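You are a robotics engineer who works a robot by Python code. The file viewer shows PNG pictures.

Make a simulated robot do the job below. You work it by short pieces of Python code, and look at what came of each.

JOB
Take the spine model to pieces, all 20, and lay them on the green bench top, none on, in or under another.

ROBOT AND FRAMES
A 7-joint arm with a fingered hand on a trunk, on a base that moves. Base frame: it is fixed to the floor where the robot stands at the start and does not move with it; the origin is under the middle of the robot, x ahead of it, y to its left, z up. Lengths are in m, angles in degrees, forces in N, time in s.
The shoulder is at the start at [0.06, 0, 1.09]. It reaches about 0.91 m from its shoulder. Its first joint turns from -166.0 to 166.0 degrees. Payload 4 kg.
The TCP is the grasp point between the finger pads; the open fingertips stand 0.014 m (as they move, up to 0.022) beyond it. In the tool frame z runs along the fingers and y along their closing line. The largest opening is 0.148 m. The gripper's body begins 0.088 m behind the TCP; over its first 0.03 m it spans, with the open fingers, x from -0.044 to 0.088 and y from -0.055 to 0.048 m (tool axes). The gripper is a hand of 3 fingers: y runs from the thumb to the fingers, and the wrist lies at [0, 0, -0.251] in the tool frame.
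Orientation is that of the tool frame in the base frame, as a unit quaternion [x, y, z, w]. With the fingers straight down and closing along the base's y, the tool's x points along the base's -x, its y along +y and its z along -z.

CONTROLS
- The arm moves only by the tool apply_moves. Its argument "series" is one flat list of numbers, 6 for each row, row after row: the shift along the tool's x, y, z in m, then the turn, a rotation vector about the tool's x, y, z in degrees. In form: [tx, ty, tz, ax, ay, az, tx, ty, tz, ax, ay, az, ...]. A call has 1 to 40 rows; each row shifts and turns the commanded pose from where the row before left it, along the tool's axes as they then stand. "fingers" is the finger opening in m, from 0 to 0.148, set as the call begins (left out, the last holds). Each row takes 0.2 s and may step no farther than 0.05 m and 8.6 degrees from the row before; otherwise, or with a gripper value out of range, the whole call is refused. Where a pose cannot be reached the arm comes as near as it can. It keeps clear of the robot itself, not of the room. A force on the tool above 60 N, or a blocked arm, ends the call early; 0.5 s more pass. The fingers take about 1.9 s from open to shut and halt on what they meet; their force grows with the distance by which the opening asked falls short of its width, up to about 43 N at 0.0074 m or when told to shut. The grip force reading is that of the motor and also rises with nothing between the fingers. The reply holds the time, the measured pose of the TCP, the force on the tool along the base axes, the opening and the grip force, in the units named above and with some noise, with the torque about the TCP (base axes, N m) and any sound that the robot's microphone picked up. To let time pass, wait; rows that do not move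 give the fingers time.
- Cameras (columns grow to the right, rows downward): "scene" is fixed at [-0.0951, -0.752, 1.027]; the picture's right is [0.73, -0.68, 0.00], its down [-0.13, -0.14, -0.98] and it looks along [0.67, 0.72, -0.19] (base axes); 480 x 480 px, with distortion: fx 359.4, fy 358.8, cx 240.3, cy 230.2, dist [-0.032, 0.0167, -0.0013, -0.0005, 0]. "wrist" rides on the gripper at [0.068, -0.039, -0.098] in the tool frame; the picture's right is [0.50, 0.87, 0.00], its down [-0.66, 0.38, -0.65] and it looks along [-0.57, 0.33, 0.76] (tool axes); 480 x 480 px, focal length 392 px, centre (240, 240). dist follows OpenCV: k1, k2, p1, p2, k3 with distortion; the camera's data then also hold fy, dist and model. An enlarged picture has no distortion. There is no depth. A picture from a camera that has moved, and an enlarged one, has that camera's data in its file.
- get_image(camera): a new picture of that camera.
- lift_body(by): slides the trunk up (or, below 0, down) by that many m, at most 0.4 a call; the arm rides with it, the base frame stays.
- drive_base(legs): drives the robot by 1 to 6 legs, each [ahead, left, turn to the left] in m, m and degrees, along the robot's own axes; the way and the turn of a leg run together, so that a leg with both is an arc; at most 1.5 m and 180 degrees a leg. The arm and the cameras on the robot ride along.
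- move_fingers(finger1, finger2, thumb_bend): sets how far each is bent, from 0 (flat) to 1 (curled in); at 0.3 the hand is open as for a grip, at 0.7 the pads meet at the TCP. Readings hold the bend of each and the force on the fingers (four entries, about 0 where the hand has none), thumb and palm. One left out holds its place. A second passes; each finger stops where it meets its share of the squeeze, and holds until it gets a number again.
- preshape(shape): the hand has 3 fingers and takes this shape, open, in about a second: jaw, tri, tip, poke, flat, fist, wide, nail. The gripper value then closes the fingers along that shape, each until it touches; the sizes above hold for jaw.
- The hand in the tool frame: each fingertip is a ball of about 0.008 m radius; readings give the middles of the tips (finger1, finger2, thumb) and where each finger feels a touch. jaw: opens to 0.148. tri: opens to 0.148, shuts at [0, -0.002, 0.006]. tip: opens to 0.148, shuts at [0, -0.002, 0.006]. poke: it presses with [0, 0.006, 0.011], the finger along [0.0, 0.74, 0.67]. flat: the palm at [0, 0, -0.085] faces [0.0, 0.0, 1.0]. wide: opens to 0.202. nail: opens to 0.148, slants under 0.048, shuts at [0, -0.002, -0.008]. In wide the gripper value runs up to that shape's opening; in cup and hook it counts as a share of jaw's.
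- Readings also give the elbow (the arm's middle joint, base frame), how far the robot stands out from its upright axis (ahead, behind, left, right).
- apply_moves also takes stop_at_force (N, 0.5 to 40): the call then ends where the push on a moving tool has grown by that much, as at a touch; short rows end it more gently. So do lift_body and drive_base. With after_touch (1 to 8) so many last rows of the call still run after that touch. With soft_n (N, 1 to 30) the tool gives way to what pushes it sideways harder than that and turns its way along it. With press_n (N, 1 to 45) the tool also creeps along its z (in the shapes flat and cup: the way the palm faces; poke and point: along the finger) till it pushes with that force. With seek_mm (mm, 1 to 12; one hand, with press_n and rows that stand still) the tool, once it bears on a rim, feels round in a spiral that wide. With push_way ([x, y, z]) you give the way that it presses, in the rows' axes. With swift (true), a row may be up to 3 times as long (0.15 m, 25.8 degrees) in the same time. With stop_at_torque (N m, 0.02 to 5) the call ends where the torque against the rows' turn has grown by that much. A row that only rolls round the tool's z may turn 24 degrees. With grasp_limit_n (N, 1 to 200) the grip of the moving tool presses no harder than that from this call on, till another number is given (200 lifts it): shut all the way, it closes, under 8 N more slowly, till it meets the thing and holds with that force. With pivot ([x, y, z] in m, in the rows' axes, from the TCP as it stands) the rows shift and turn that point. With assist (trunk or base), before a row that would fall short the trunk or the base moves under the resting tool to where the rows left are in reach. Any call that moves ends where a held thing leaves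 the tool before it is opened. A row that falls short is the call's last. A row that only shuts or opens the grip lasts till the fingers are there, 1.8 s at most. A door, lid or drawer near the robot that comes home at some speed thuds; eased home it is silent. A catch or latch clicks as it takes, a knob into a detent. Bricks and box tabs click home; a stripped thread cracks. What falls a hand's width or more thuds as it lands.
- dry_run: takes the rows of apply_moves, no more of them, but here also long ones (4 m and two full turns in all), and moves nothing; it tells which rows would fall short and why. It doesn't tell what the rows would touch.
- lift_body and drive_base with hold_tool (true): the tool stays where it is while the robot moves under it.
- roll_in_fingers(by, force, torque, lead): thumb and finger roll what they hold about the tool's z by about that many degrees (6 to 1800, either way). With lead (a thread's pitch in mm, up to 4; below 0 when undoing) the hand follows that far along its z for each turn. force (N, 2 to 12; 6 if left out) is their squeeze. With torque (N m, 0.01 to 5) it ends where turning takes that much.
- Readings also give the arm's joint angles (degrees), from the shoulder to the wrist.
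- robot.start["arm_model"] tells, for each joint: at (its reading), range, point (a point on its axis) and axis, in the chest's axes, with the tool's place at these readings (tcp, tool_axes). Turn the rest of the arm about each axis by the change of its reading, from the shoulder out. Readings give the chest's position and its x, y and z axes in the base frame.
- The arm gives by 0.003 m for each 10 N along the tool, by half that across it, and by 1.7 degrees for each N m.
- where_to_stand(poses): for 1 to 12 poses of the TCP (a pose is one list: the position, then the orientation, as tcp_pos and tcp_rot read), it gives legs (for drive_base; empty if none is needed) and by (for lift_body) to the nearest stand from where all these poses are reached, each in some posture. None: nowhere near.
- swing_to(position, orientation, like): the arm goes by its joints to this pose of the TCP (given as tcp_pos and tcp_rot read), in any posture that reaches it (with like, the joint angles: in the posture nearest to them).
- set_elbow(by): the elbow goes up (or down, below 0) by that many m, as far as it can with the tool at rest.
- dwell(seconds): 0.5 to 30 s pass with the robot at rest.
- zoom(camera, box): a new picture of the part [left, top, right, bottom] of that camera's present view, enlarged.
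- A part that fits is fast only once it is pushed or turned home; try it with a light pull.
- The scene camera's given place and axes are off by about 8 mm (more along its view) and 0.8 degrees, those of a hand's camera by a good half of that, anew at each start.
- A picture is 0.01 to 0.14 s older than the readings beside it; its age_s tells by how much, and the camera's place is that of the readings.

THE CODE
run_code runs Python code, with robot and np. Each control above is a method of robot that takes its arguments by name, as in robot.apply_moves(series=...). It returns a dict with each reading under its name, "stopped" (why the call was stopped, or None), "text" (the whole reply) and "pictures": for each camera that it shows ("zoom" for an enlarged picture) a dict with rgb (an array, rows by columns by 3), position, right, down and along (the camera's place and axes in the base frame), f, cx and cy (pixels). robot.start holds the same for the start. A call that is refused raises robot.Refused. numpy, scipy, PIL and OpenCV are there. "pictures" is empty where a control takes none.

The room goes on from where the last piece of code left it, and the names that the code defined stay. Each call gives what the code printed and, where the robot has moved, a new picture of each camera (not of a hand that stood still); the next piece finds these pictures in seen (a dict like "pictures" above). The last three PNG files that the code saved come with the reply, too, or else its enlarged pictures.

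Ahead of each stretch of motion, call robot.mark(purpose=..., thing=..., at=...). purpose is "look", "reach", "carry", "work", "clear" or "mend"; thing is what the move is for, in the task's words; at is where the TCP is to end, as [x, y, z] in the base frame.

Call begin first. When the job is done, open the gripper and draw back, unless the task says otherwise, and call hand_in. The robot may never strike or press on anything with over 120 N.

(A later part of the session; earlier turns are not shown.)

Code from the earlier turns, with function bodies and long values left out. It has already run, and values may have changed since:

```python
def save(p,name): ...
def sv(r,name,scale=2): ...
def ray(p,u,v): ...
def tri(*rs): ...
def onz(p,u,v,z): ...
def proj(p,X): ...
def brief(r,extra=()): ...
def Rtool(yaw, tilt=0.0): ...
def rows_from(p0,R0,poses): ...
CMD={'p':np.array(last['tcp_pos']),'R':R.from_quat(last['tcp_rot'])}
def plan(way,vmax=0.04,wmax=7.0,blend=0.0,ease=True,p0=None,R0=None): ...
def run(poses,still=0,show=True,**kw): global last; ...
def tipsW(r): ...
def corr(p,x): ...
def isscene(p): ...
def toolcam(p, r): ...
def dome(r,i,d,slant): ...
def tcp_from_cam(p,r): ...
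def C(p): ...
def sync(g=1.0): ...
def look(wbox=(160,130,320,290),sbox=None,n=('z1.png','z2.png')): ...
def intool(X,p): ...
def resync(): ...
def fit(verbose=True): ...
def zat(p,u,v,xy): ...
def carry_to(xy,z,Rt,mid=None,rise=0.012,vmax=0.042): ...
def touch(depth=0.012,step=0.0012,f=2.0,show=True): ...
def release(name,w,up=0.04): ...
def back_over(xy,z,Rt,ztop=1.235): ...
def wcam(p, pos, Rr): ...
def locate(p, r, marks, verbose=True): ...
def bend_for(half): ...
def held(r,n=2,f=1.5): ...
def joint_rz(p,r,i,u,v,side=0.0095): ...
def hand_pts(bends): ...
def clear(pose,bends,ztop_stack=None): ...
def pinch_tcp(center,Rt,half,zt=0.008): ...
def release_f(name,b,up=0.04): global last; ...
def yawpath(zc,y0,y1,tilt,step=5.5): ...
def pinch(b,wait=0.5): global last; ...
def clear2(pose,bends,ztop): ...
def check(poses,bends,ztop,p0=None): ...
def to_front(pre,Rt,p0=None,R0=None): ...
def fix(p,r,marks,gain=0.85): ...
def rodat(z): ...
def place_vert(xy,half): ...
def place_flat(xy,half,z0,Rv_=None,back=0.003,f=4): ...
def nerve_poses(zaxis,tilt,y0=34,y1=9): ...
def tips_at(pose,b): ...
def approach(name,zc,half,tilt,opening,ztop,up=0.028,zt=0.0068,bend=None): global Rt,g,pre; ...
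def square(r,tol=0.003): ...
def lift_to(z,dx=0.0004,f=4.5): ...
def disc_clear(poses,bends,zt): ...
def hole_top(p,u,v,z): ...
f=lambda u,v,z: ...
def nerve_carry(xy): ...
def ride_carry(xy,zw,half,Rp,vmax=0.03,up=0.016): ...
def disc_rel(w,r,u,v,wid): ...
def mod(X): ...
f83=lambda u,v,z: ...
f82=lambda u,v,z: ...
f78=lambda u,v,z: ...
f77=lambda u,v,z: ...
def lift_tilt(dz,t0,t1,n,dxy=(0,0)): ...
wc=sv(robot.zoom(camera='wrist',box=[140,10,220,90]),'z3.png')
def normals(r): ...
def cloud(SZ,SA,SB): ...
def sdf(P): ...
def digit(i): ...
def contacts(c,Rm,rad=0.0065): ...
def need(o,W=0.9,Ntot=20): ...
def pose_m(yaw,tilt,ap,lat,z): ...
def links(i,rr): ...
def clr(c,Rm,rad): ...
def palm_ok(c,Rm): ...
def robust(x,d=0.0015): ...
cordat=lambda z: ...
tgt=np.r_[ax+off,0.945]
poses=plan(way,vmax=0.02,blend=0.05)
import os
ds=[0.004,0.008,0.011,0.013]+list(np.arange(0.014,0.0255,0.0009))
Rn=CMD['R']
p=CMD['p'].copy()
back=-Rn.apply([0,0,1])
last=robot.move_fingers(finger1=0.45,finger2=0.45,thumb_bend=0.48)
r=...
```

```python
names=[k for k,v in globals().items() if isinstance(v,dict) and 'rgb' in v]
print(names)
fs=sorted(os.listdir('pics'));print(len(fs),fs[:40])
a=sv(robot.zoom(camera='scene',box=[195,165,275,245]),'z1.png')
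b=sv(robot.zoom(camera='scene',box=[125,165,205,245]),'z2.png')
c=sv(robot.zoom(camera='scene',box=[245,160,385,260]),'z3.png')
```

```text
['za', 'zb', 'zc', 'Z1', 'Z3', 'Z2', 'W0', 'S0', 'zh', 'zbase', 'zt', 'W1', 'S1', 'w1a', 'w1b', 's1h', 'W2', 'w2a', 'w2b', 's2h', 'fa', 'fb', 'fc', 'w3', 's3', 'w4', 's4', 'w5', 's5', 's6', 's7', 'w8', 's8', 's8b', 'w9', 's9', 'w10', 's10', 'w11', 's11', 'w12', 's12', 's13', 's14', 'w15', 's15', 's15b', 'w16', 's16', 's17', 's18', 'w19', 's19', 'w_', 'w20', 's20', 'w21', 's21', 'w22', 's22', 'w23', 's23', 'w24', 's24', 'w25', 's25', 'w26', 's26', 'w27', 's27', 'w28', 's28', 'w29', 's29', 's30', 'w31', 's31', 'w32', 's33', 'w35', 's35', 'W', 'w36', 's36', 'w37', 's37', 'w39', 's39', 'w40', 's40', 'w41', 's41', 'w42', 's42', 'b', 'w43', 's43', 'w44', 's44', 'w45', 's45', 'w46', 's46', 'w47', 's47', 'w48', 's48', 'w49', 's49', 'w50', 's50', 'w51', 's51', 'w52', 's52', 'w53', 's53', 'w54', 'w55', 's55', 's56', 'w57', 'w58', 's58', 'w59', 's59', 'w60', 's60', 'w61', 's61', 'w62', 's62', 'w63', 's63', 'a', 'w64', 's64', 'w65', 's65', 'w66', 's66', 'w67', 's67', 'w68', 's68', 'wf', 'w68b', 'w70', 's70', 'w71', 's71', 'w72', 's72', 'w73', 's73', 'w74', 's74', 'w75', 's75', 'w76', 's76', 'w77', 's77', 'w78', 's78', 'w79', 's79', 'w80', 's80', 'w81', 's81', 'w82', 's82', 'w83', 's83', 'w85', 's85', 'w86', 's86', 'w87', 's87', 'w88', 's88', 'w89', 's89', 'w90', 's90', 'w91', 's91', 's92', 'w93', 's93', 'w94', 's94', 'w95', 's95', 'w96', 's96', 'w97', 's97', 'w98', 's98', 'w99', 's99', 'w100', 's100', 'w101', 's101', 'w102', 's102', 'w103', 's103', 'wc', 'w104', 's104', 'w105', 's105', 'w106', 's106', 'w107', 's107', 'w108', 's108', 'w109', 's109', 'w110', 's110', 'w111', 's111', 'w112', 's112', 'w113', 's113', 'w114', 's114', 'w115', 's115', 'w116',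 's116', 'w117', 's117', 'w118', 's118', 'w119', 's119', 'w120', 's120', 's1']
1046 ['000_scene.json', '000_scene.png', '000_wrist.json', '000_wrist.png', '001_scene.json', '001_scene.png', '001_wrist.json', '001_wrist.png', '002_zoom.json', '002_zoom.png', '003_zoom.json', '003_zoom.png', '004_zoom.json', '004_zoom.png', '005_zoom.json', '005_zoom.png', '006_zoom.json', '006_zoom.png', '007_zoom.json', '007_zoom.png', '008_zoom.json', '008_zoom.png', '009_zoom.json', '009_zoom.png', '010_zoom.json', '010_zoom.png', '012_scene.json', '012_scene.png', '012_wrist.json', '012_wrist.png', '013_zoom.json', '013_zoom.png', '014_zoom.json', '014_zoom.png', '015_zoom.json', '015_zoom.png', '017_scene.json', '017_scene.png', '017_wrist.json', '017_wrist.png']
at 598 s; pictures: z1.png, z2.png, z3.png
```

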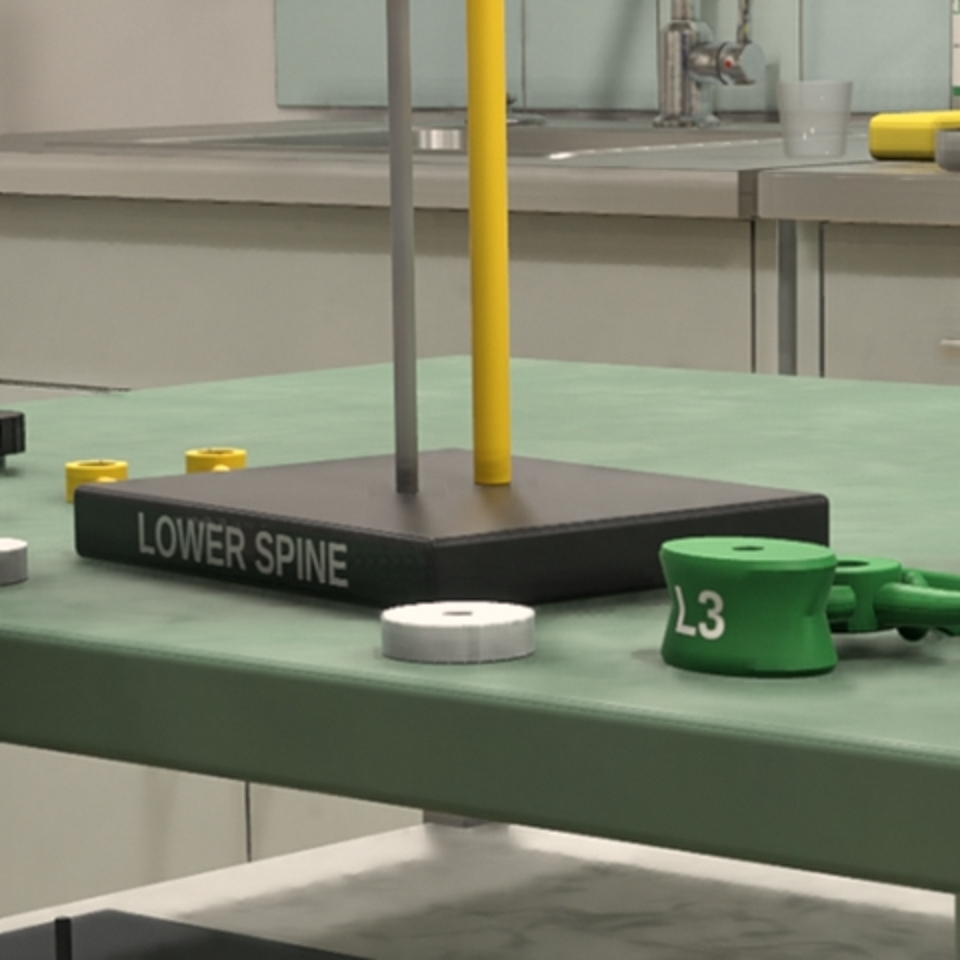

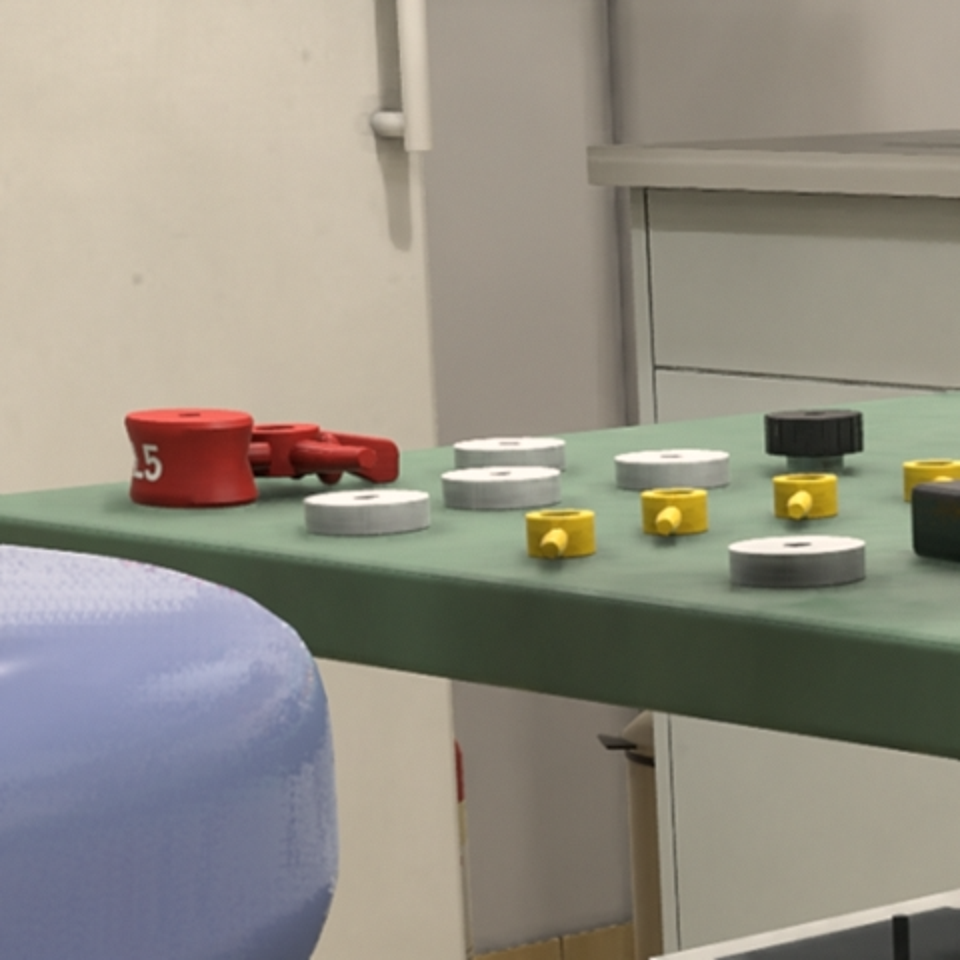

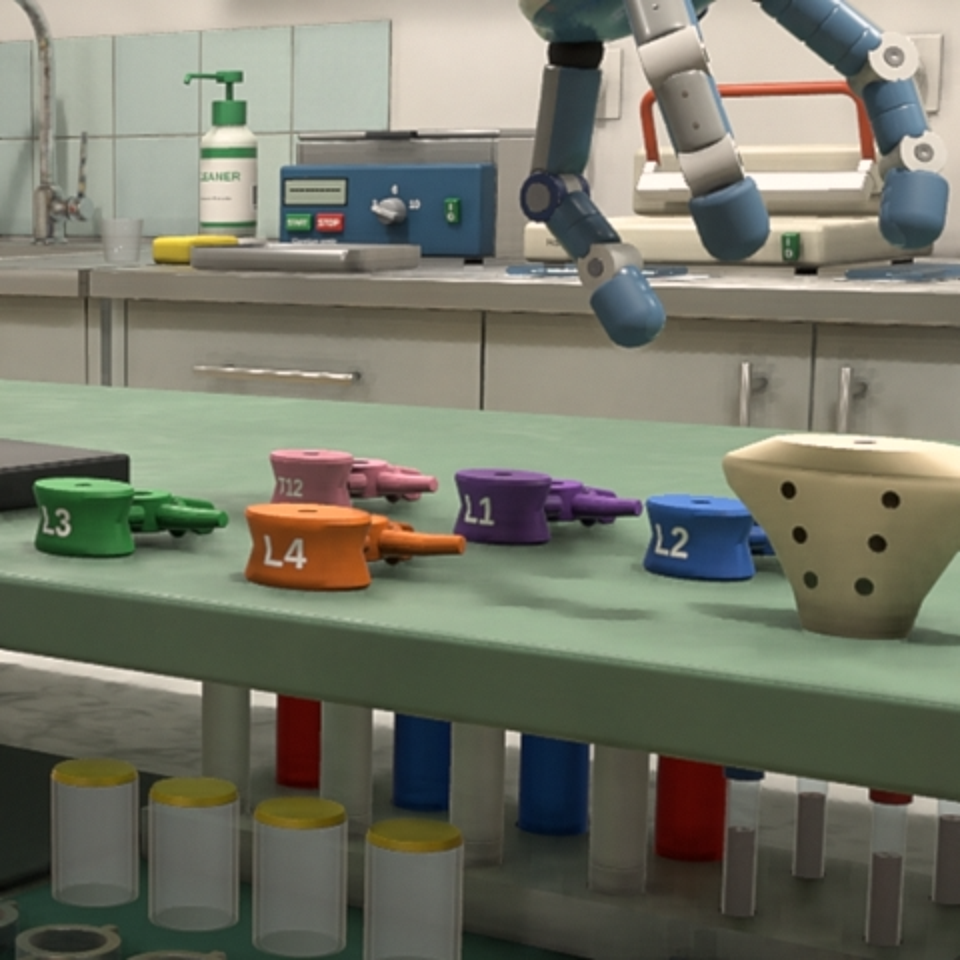

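```python
from PIL import Image
ks=['za','zb','zc','Z1','Z2','Z3','zh','zbase','zt','w1a','w1b','w2a']
ims=[Image.fromarray(np.asarray(globals()[k]['rgb']).astype('uint8')).resize((480,480)) for k in ks]
M=Image.new('RGB',(1920,1440))
for i,im in enumerate(ims): M.paste(im,((i%4)*480,(i//4)*480))
M.save('z1.png')
Image.fromarray(np.asarray(wc['rgb']).astype('uint8')).save('z2.png')
```

```text
at 598 s; pictures: z1.png, z2.png
```

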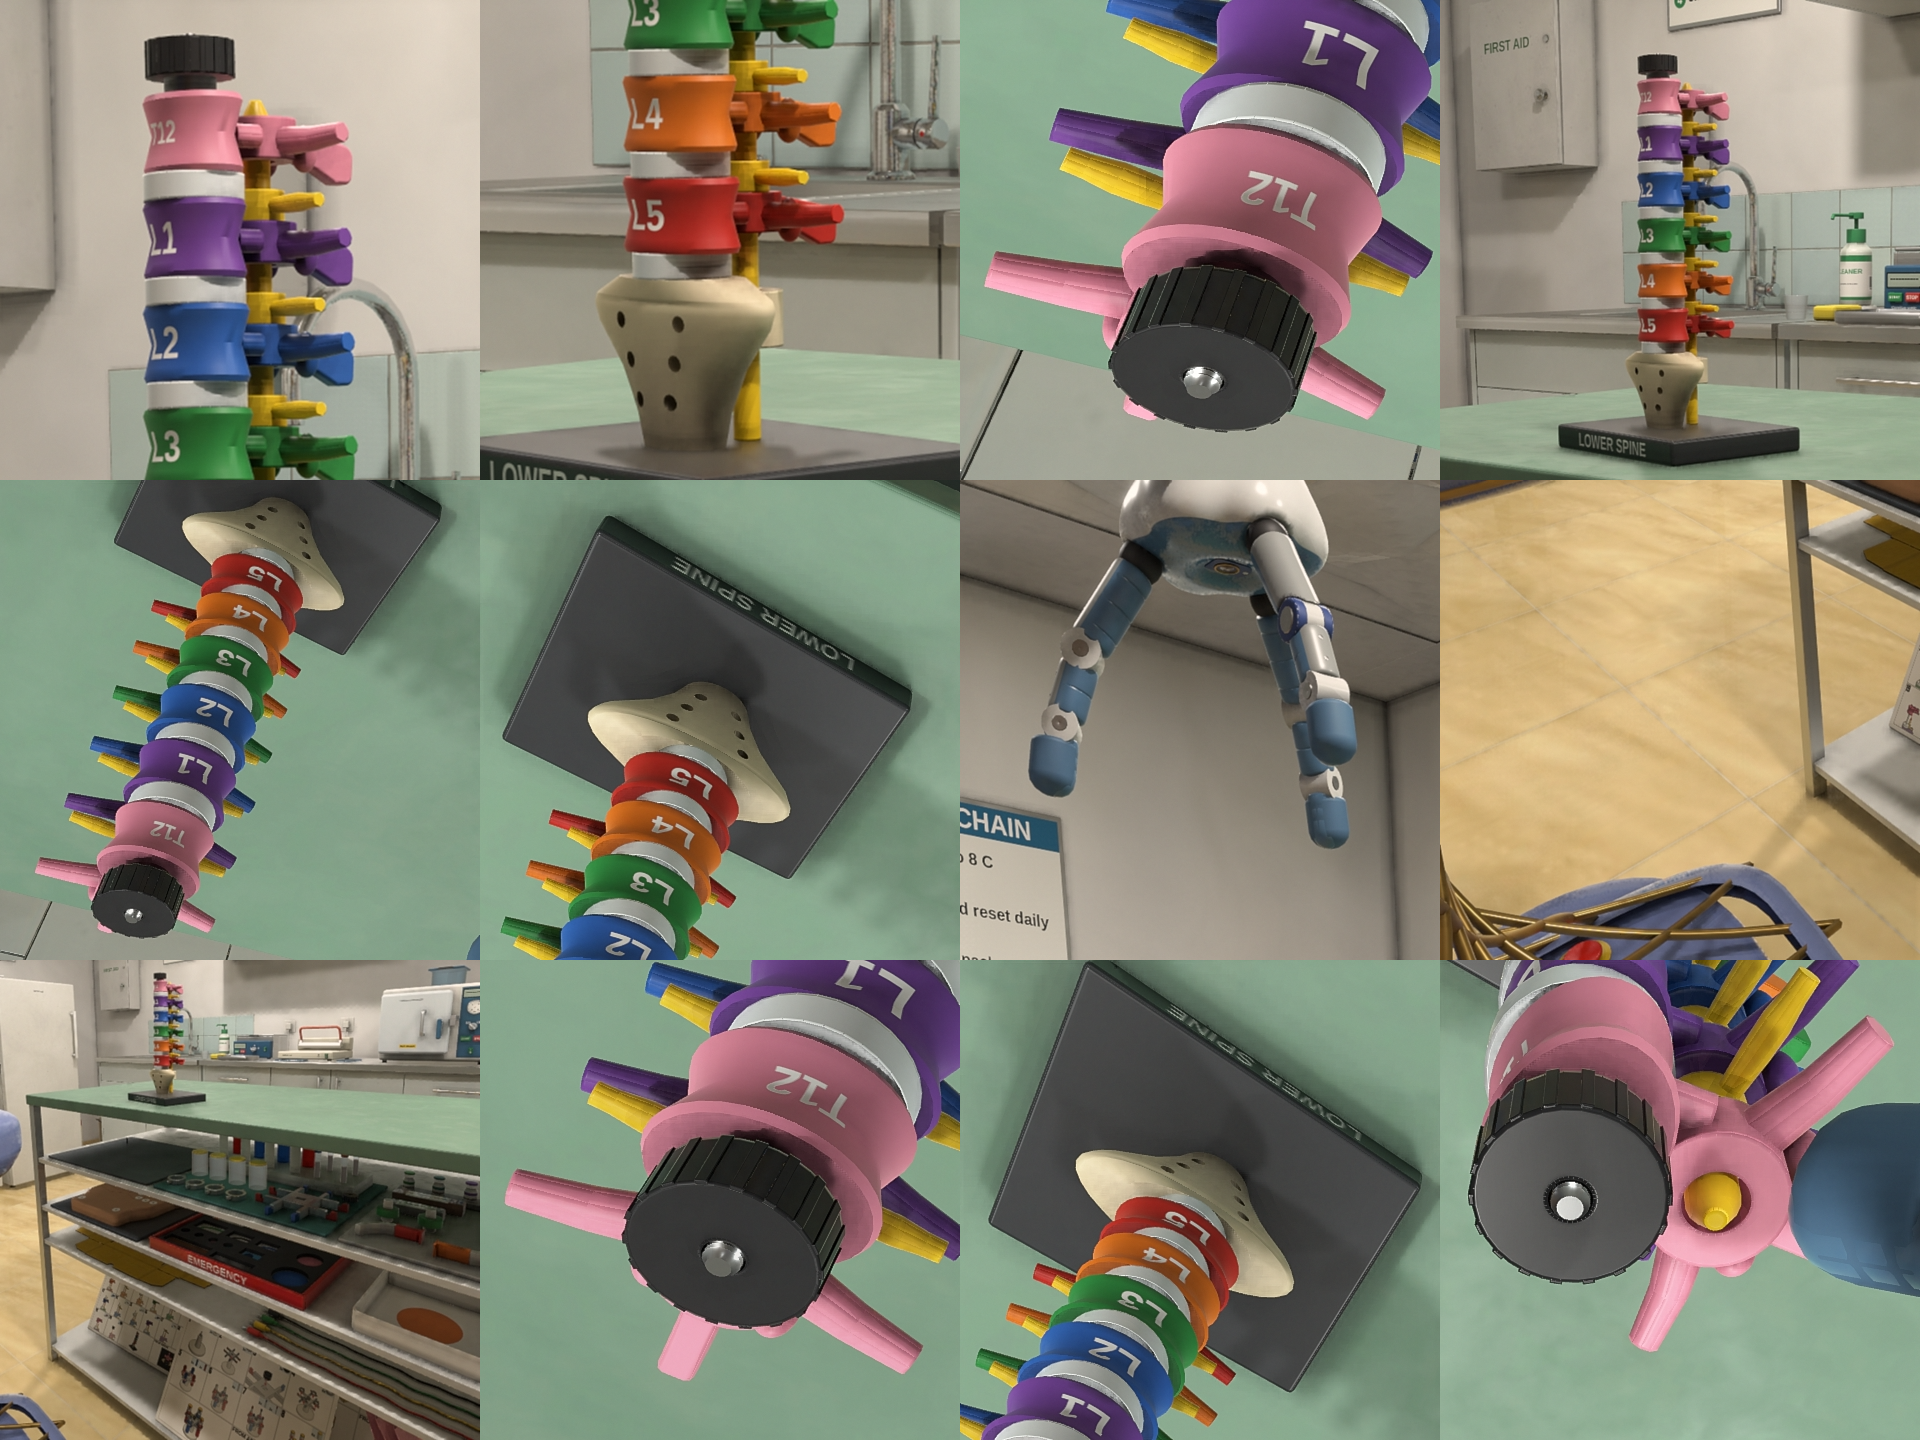

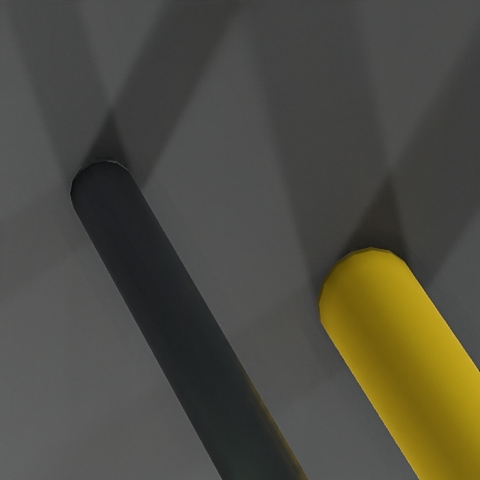

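```python
a=sv(robot.zoom(camera='scene',box=[165,345,265,445]),'z1.png')
b=sv(robot.zoom(camera='scene',box=[225,380,325,480]),'z2.png')
c=sv(robot.zoom(camera='scene',box=[300,380,400,480]),'z3.png')
```

```text
at 598 s; pictures: z1.png, z2.png, z3.png
```

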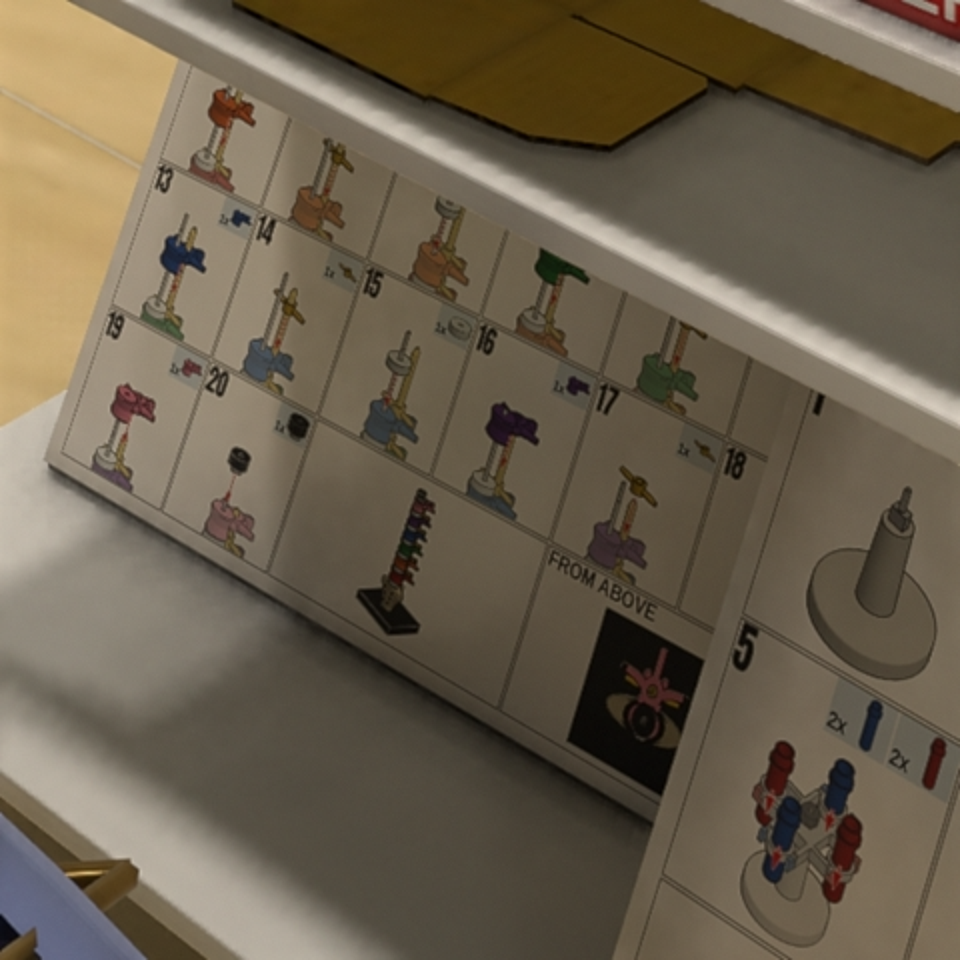

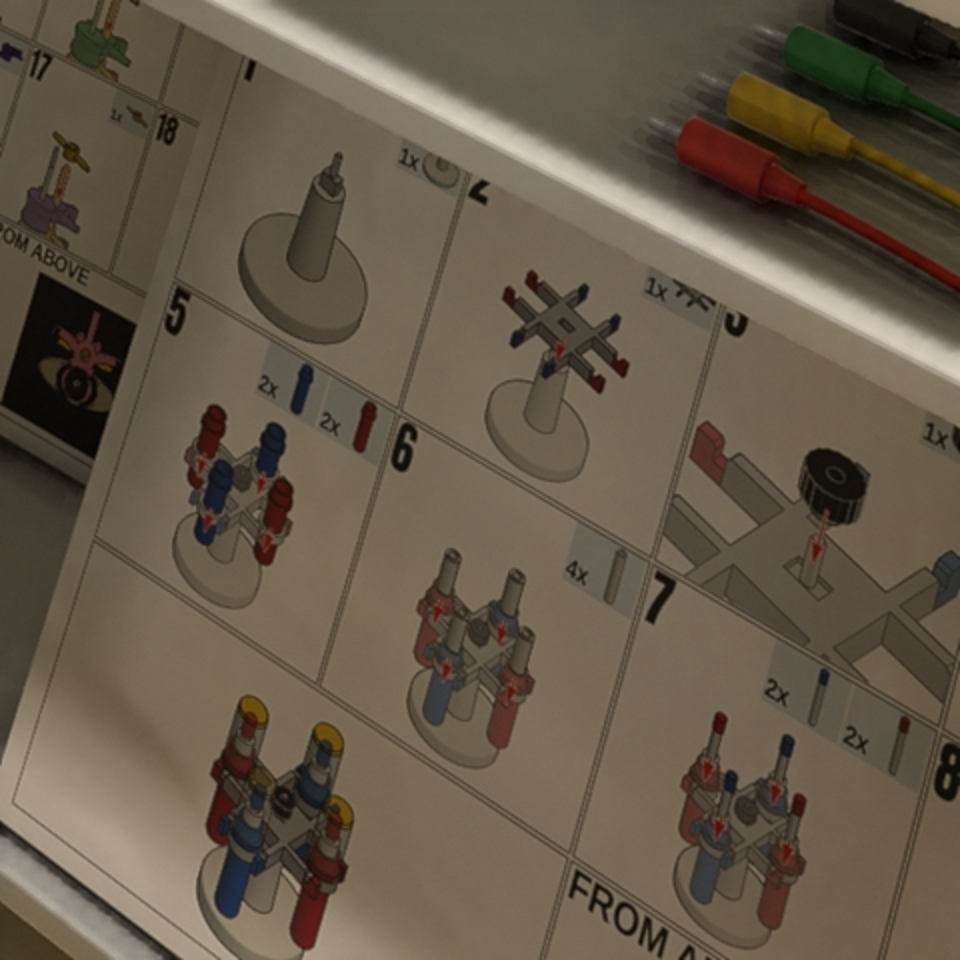

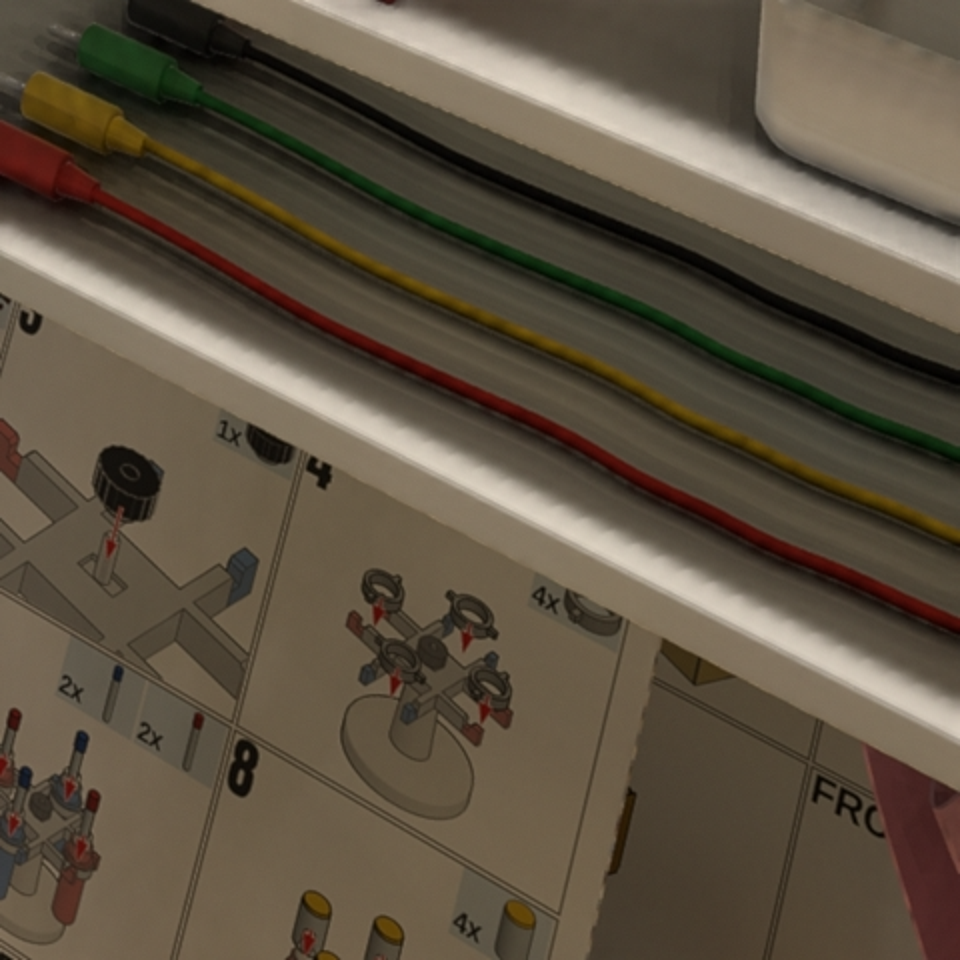

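```python
Rn=CMD['R'];p=CMD['p'].copy()
end=np.array([0.52,-0.27,1.12])
poses=plan([(p+[-0.01,0.008,0.05],Rn),(end,Rn)],vmax=0.03,blend=0.03)
d=robot.dry_run(series=rows_from(p,Rn,poses));print(len(poses),d['text'])
if 'every row is in reach' in d['text']:
    robot.mark(purpose='clear',thing='spine model',at=[float(v) for v in end])
    r=run(poses,fingers=0.148)
a=sv(robot.zoom(camera='scene',box=[125,105,265,245]),'z1.png')
c=sv(robot.zoom(camera='scene',box=[245,130,405,270]),'z2.png')
```

```text
8 every row is in reach
fingertips at the last pose, as now bent (base frame): [[0.566, -0.3, 1.124], [0.472, -0.293, 1.124], [0.524, -0.228, 1.093]]
{'stopped': None, 'time_s': 600.3, 'tcp_pos': [0.5197, -0.2679, 1.1159], 'tcp_rot': [0.976, -0.039, -0.007, 0.215], 'wrist_force': [0.1, 0.8, 0.4], 'wrist_torque': [0.03, -0.02, 0.0], 'gripper_width': 0.148, 'grasp_force': 0.1, 'bend': [0.3, 0.3, 0.3], 'finger forces': [0.0, 0.1, 0.0, 0.1, 0.0, 0.0], 'fingertips': [[0.071, 0.0411, 0.0064], [-0.0705, 0.0411, 0.0055], [-0.0004, -0.0815, 0.0057]]}
{"joints allow a turn about the tool's z of": [100.0, -250.0]}
   err mm [-0.3  2.1 -4.1] deg [-0.12 -0.08  0.14]
at 600 s; pictures: scene, wrist, z1.png, z2.png
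```

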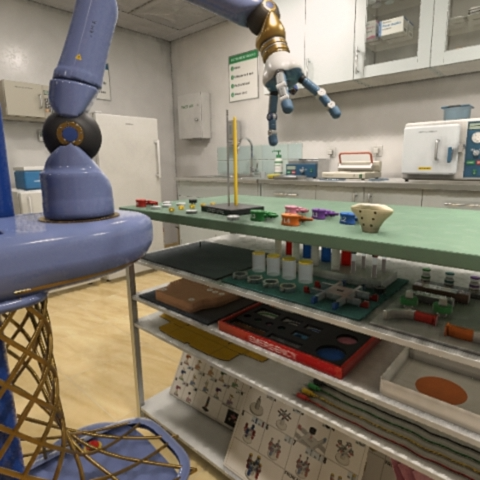

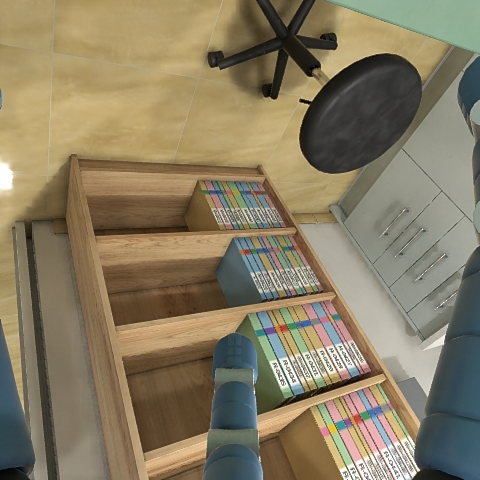

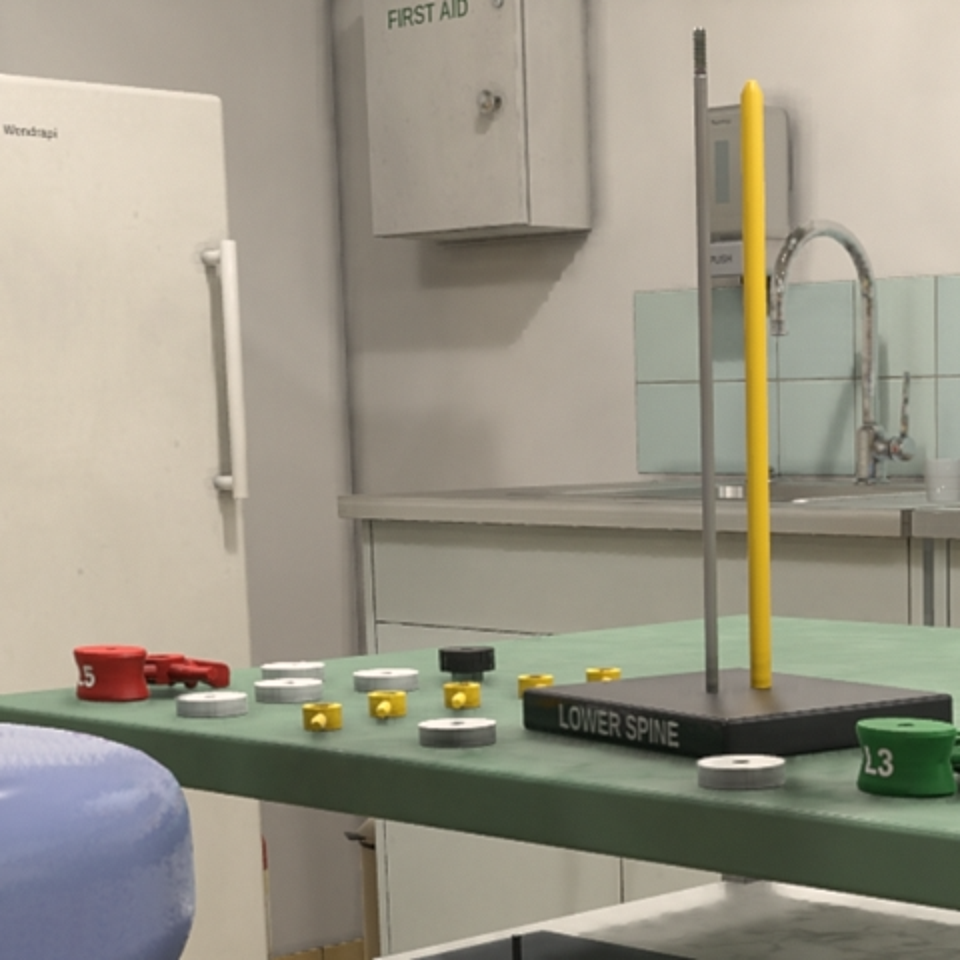

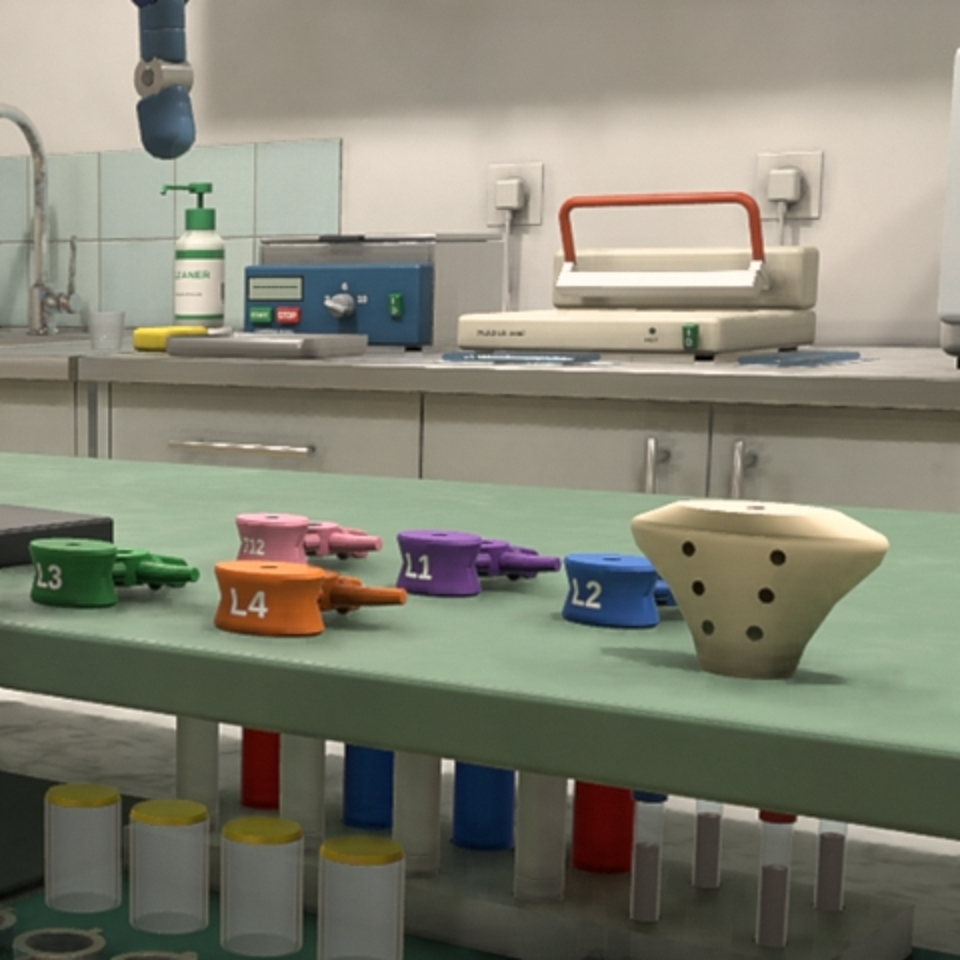

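Request:
hand_in()

```text
Handed in.
```

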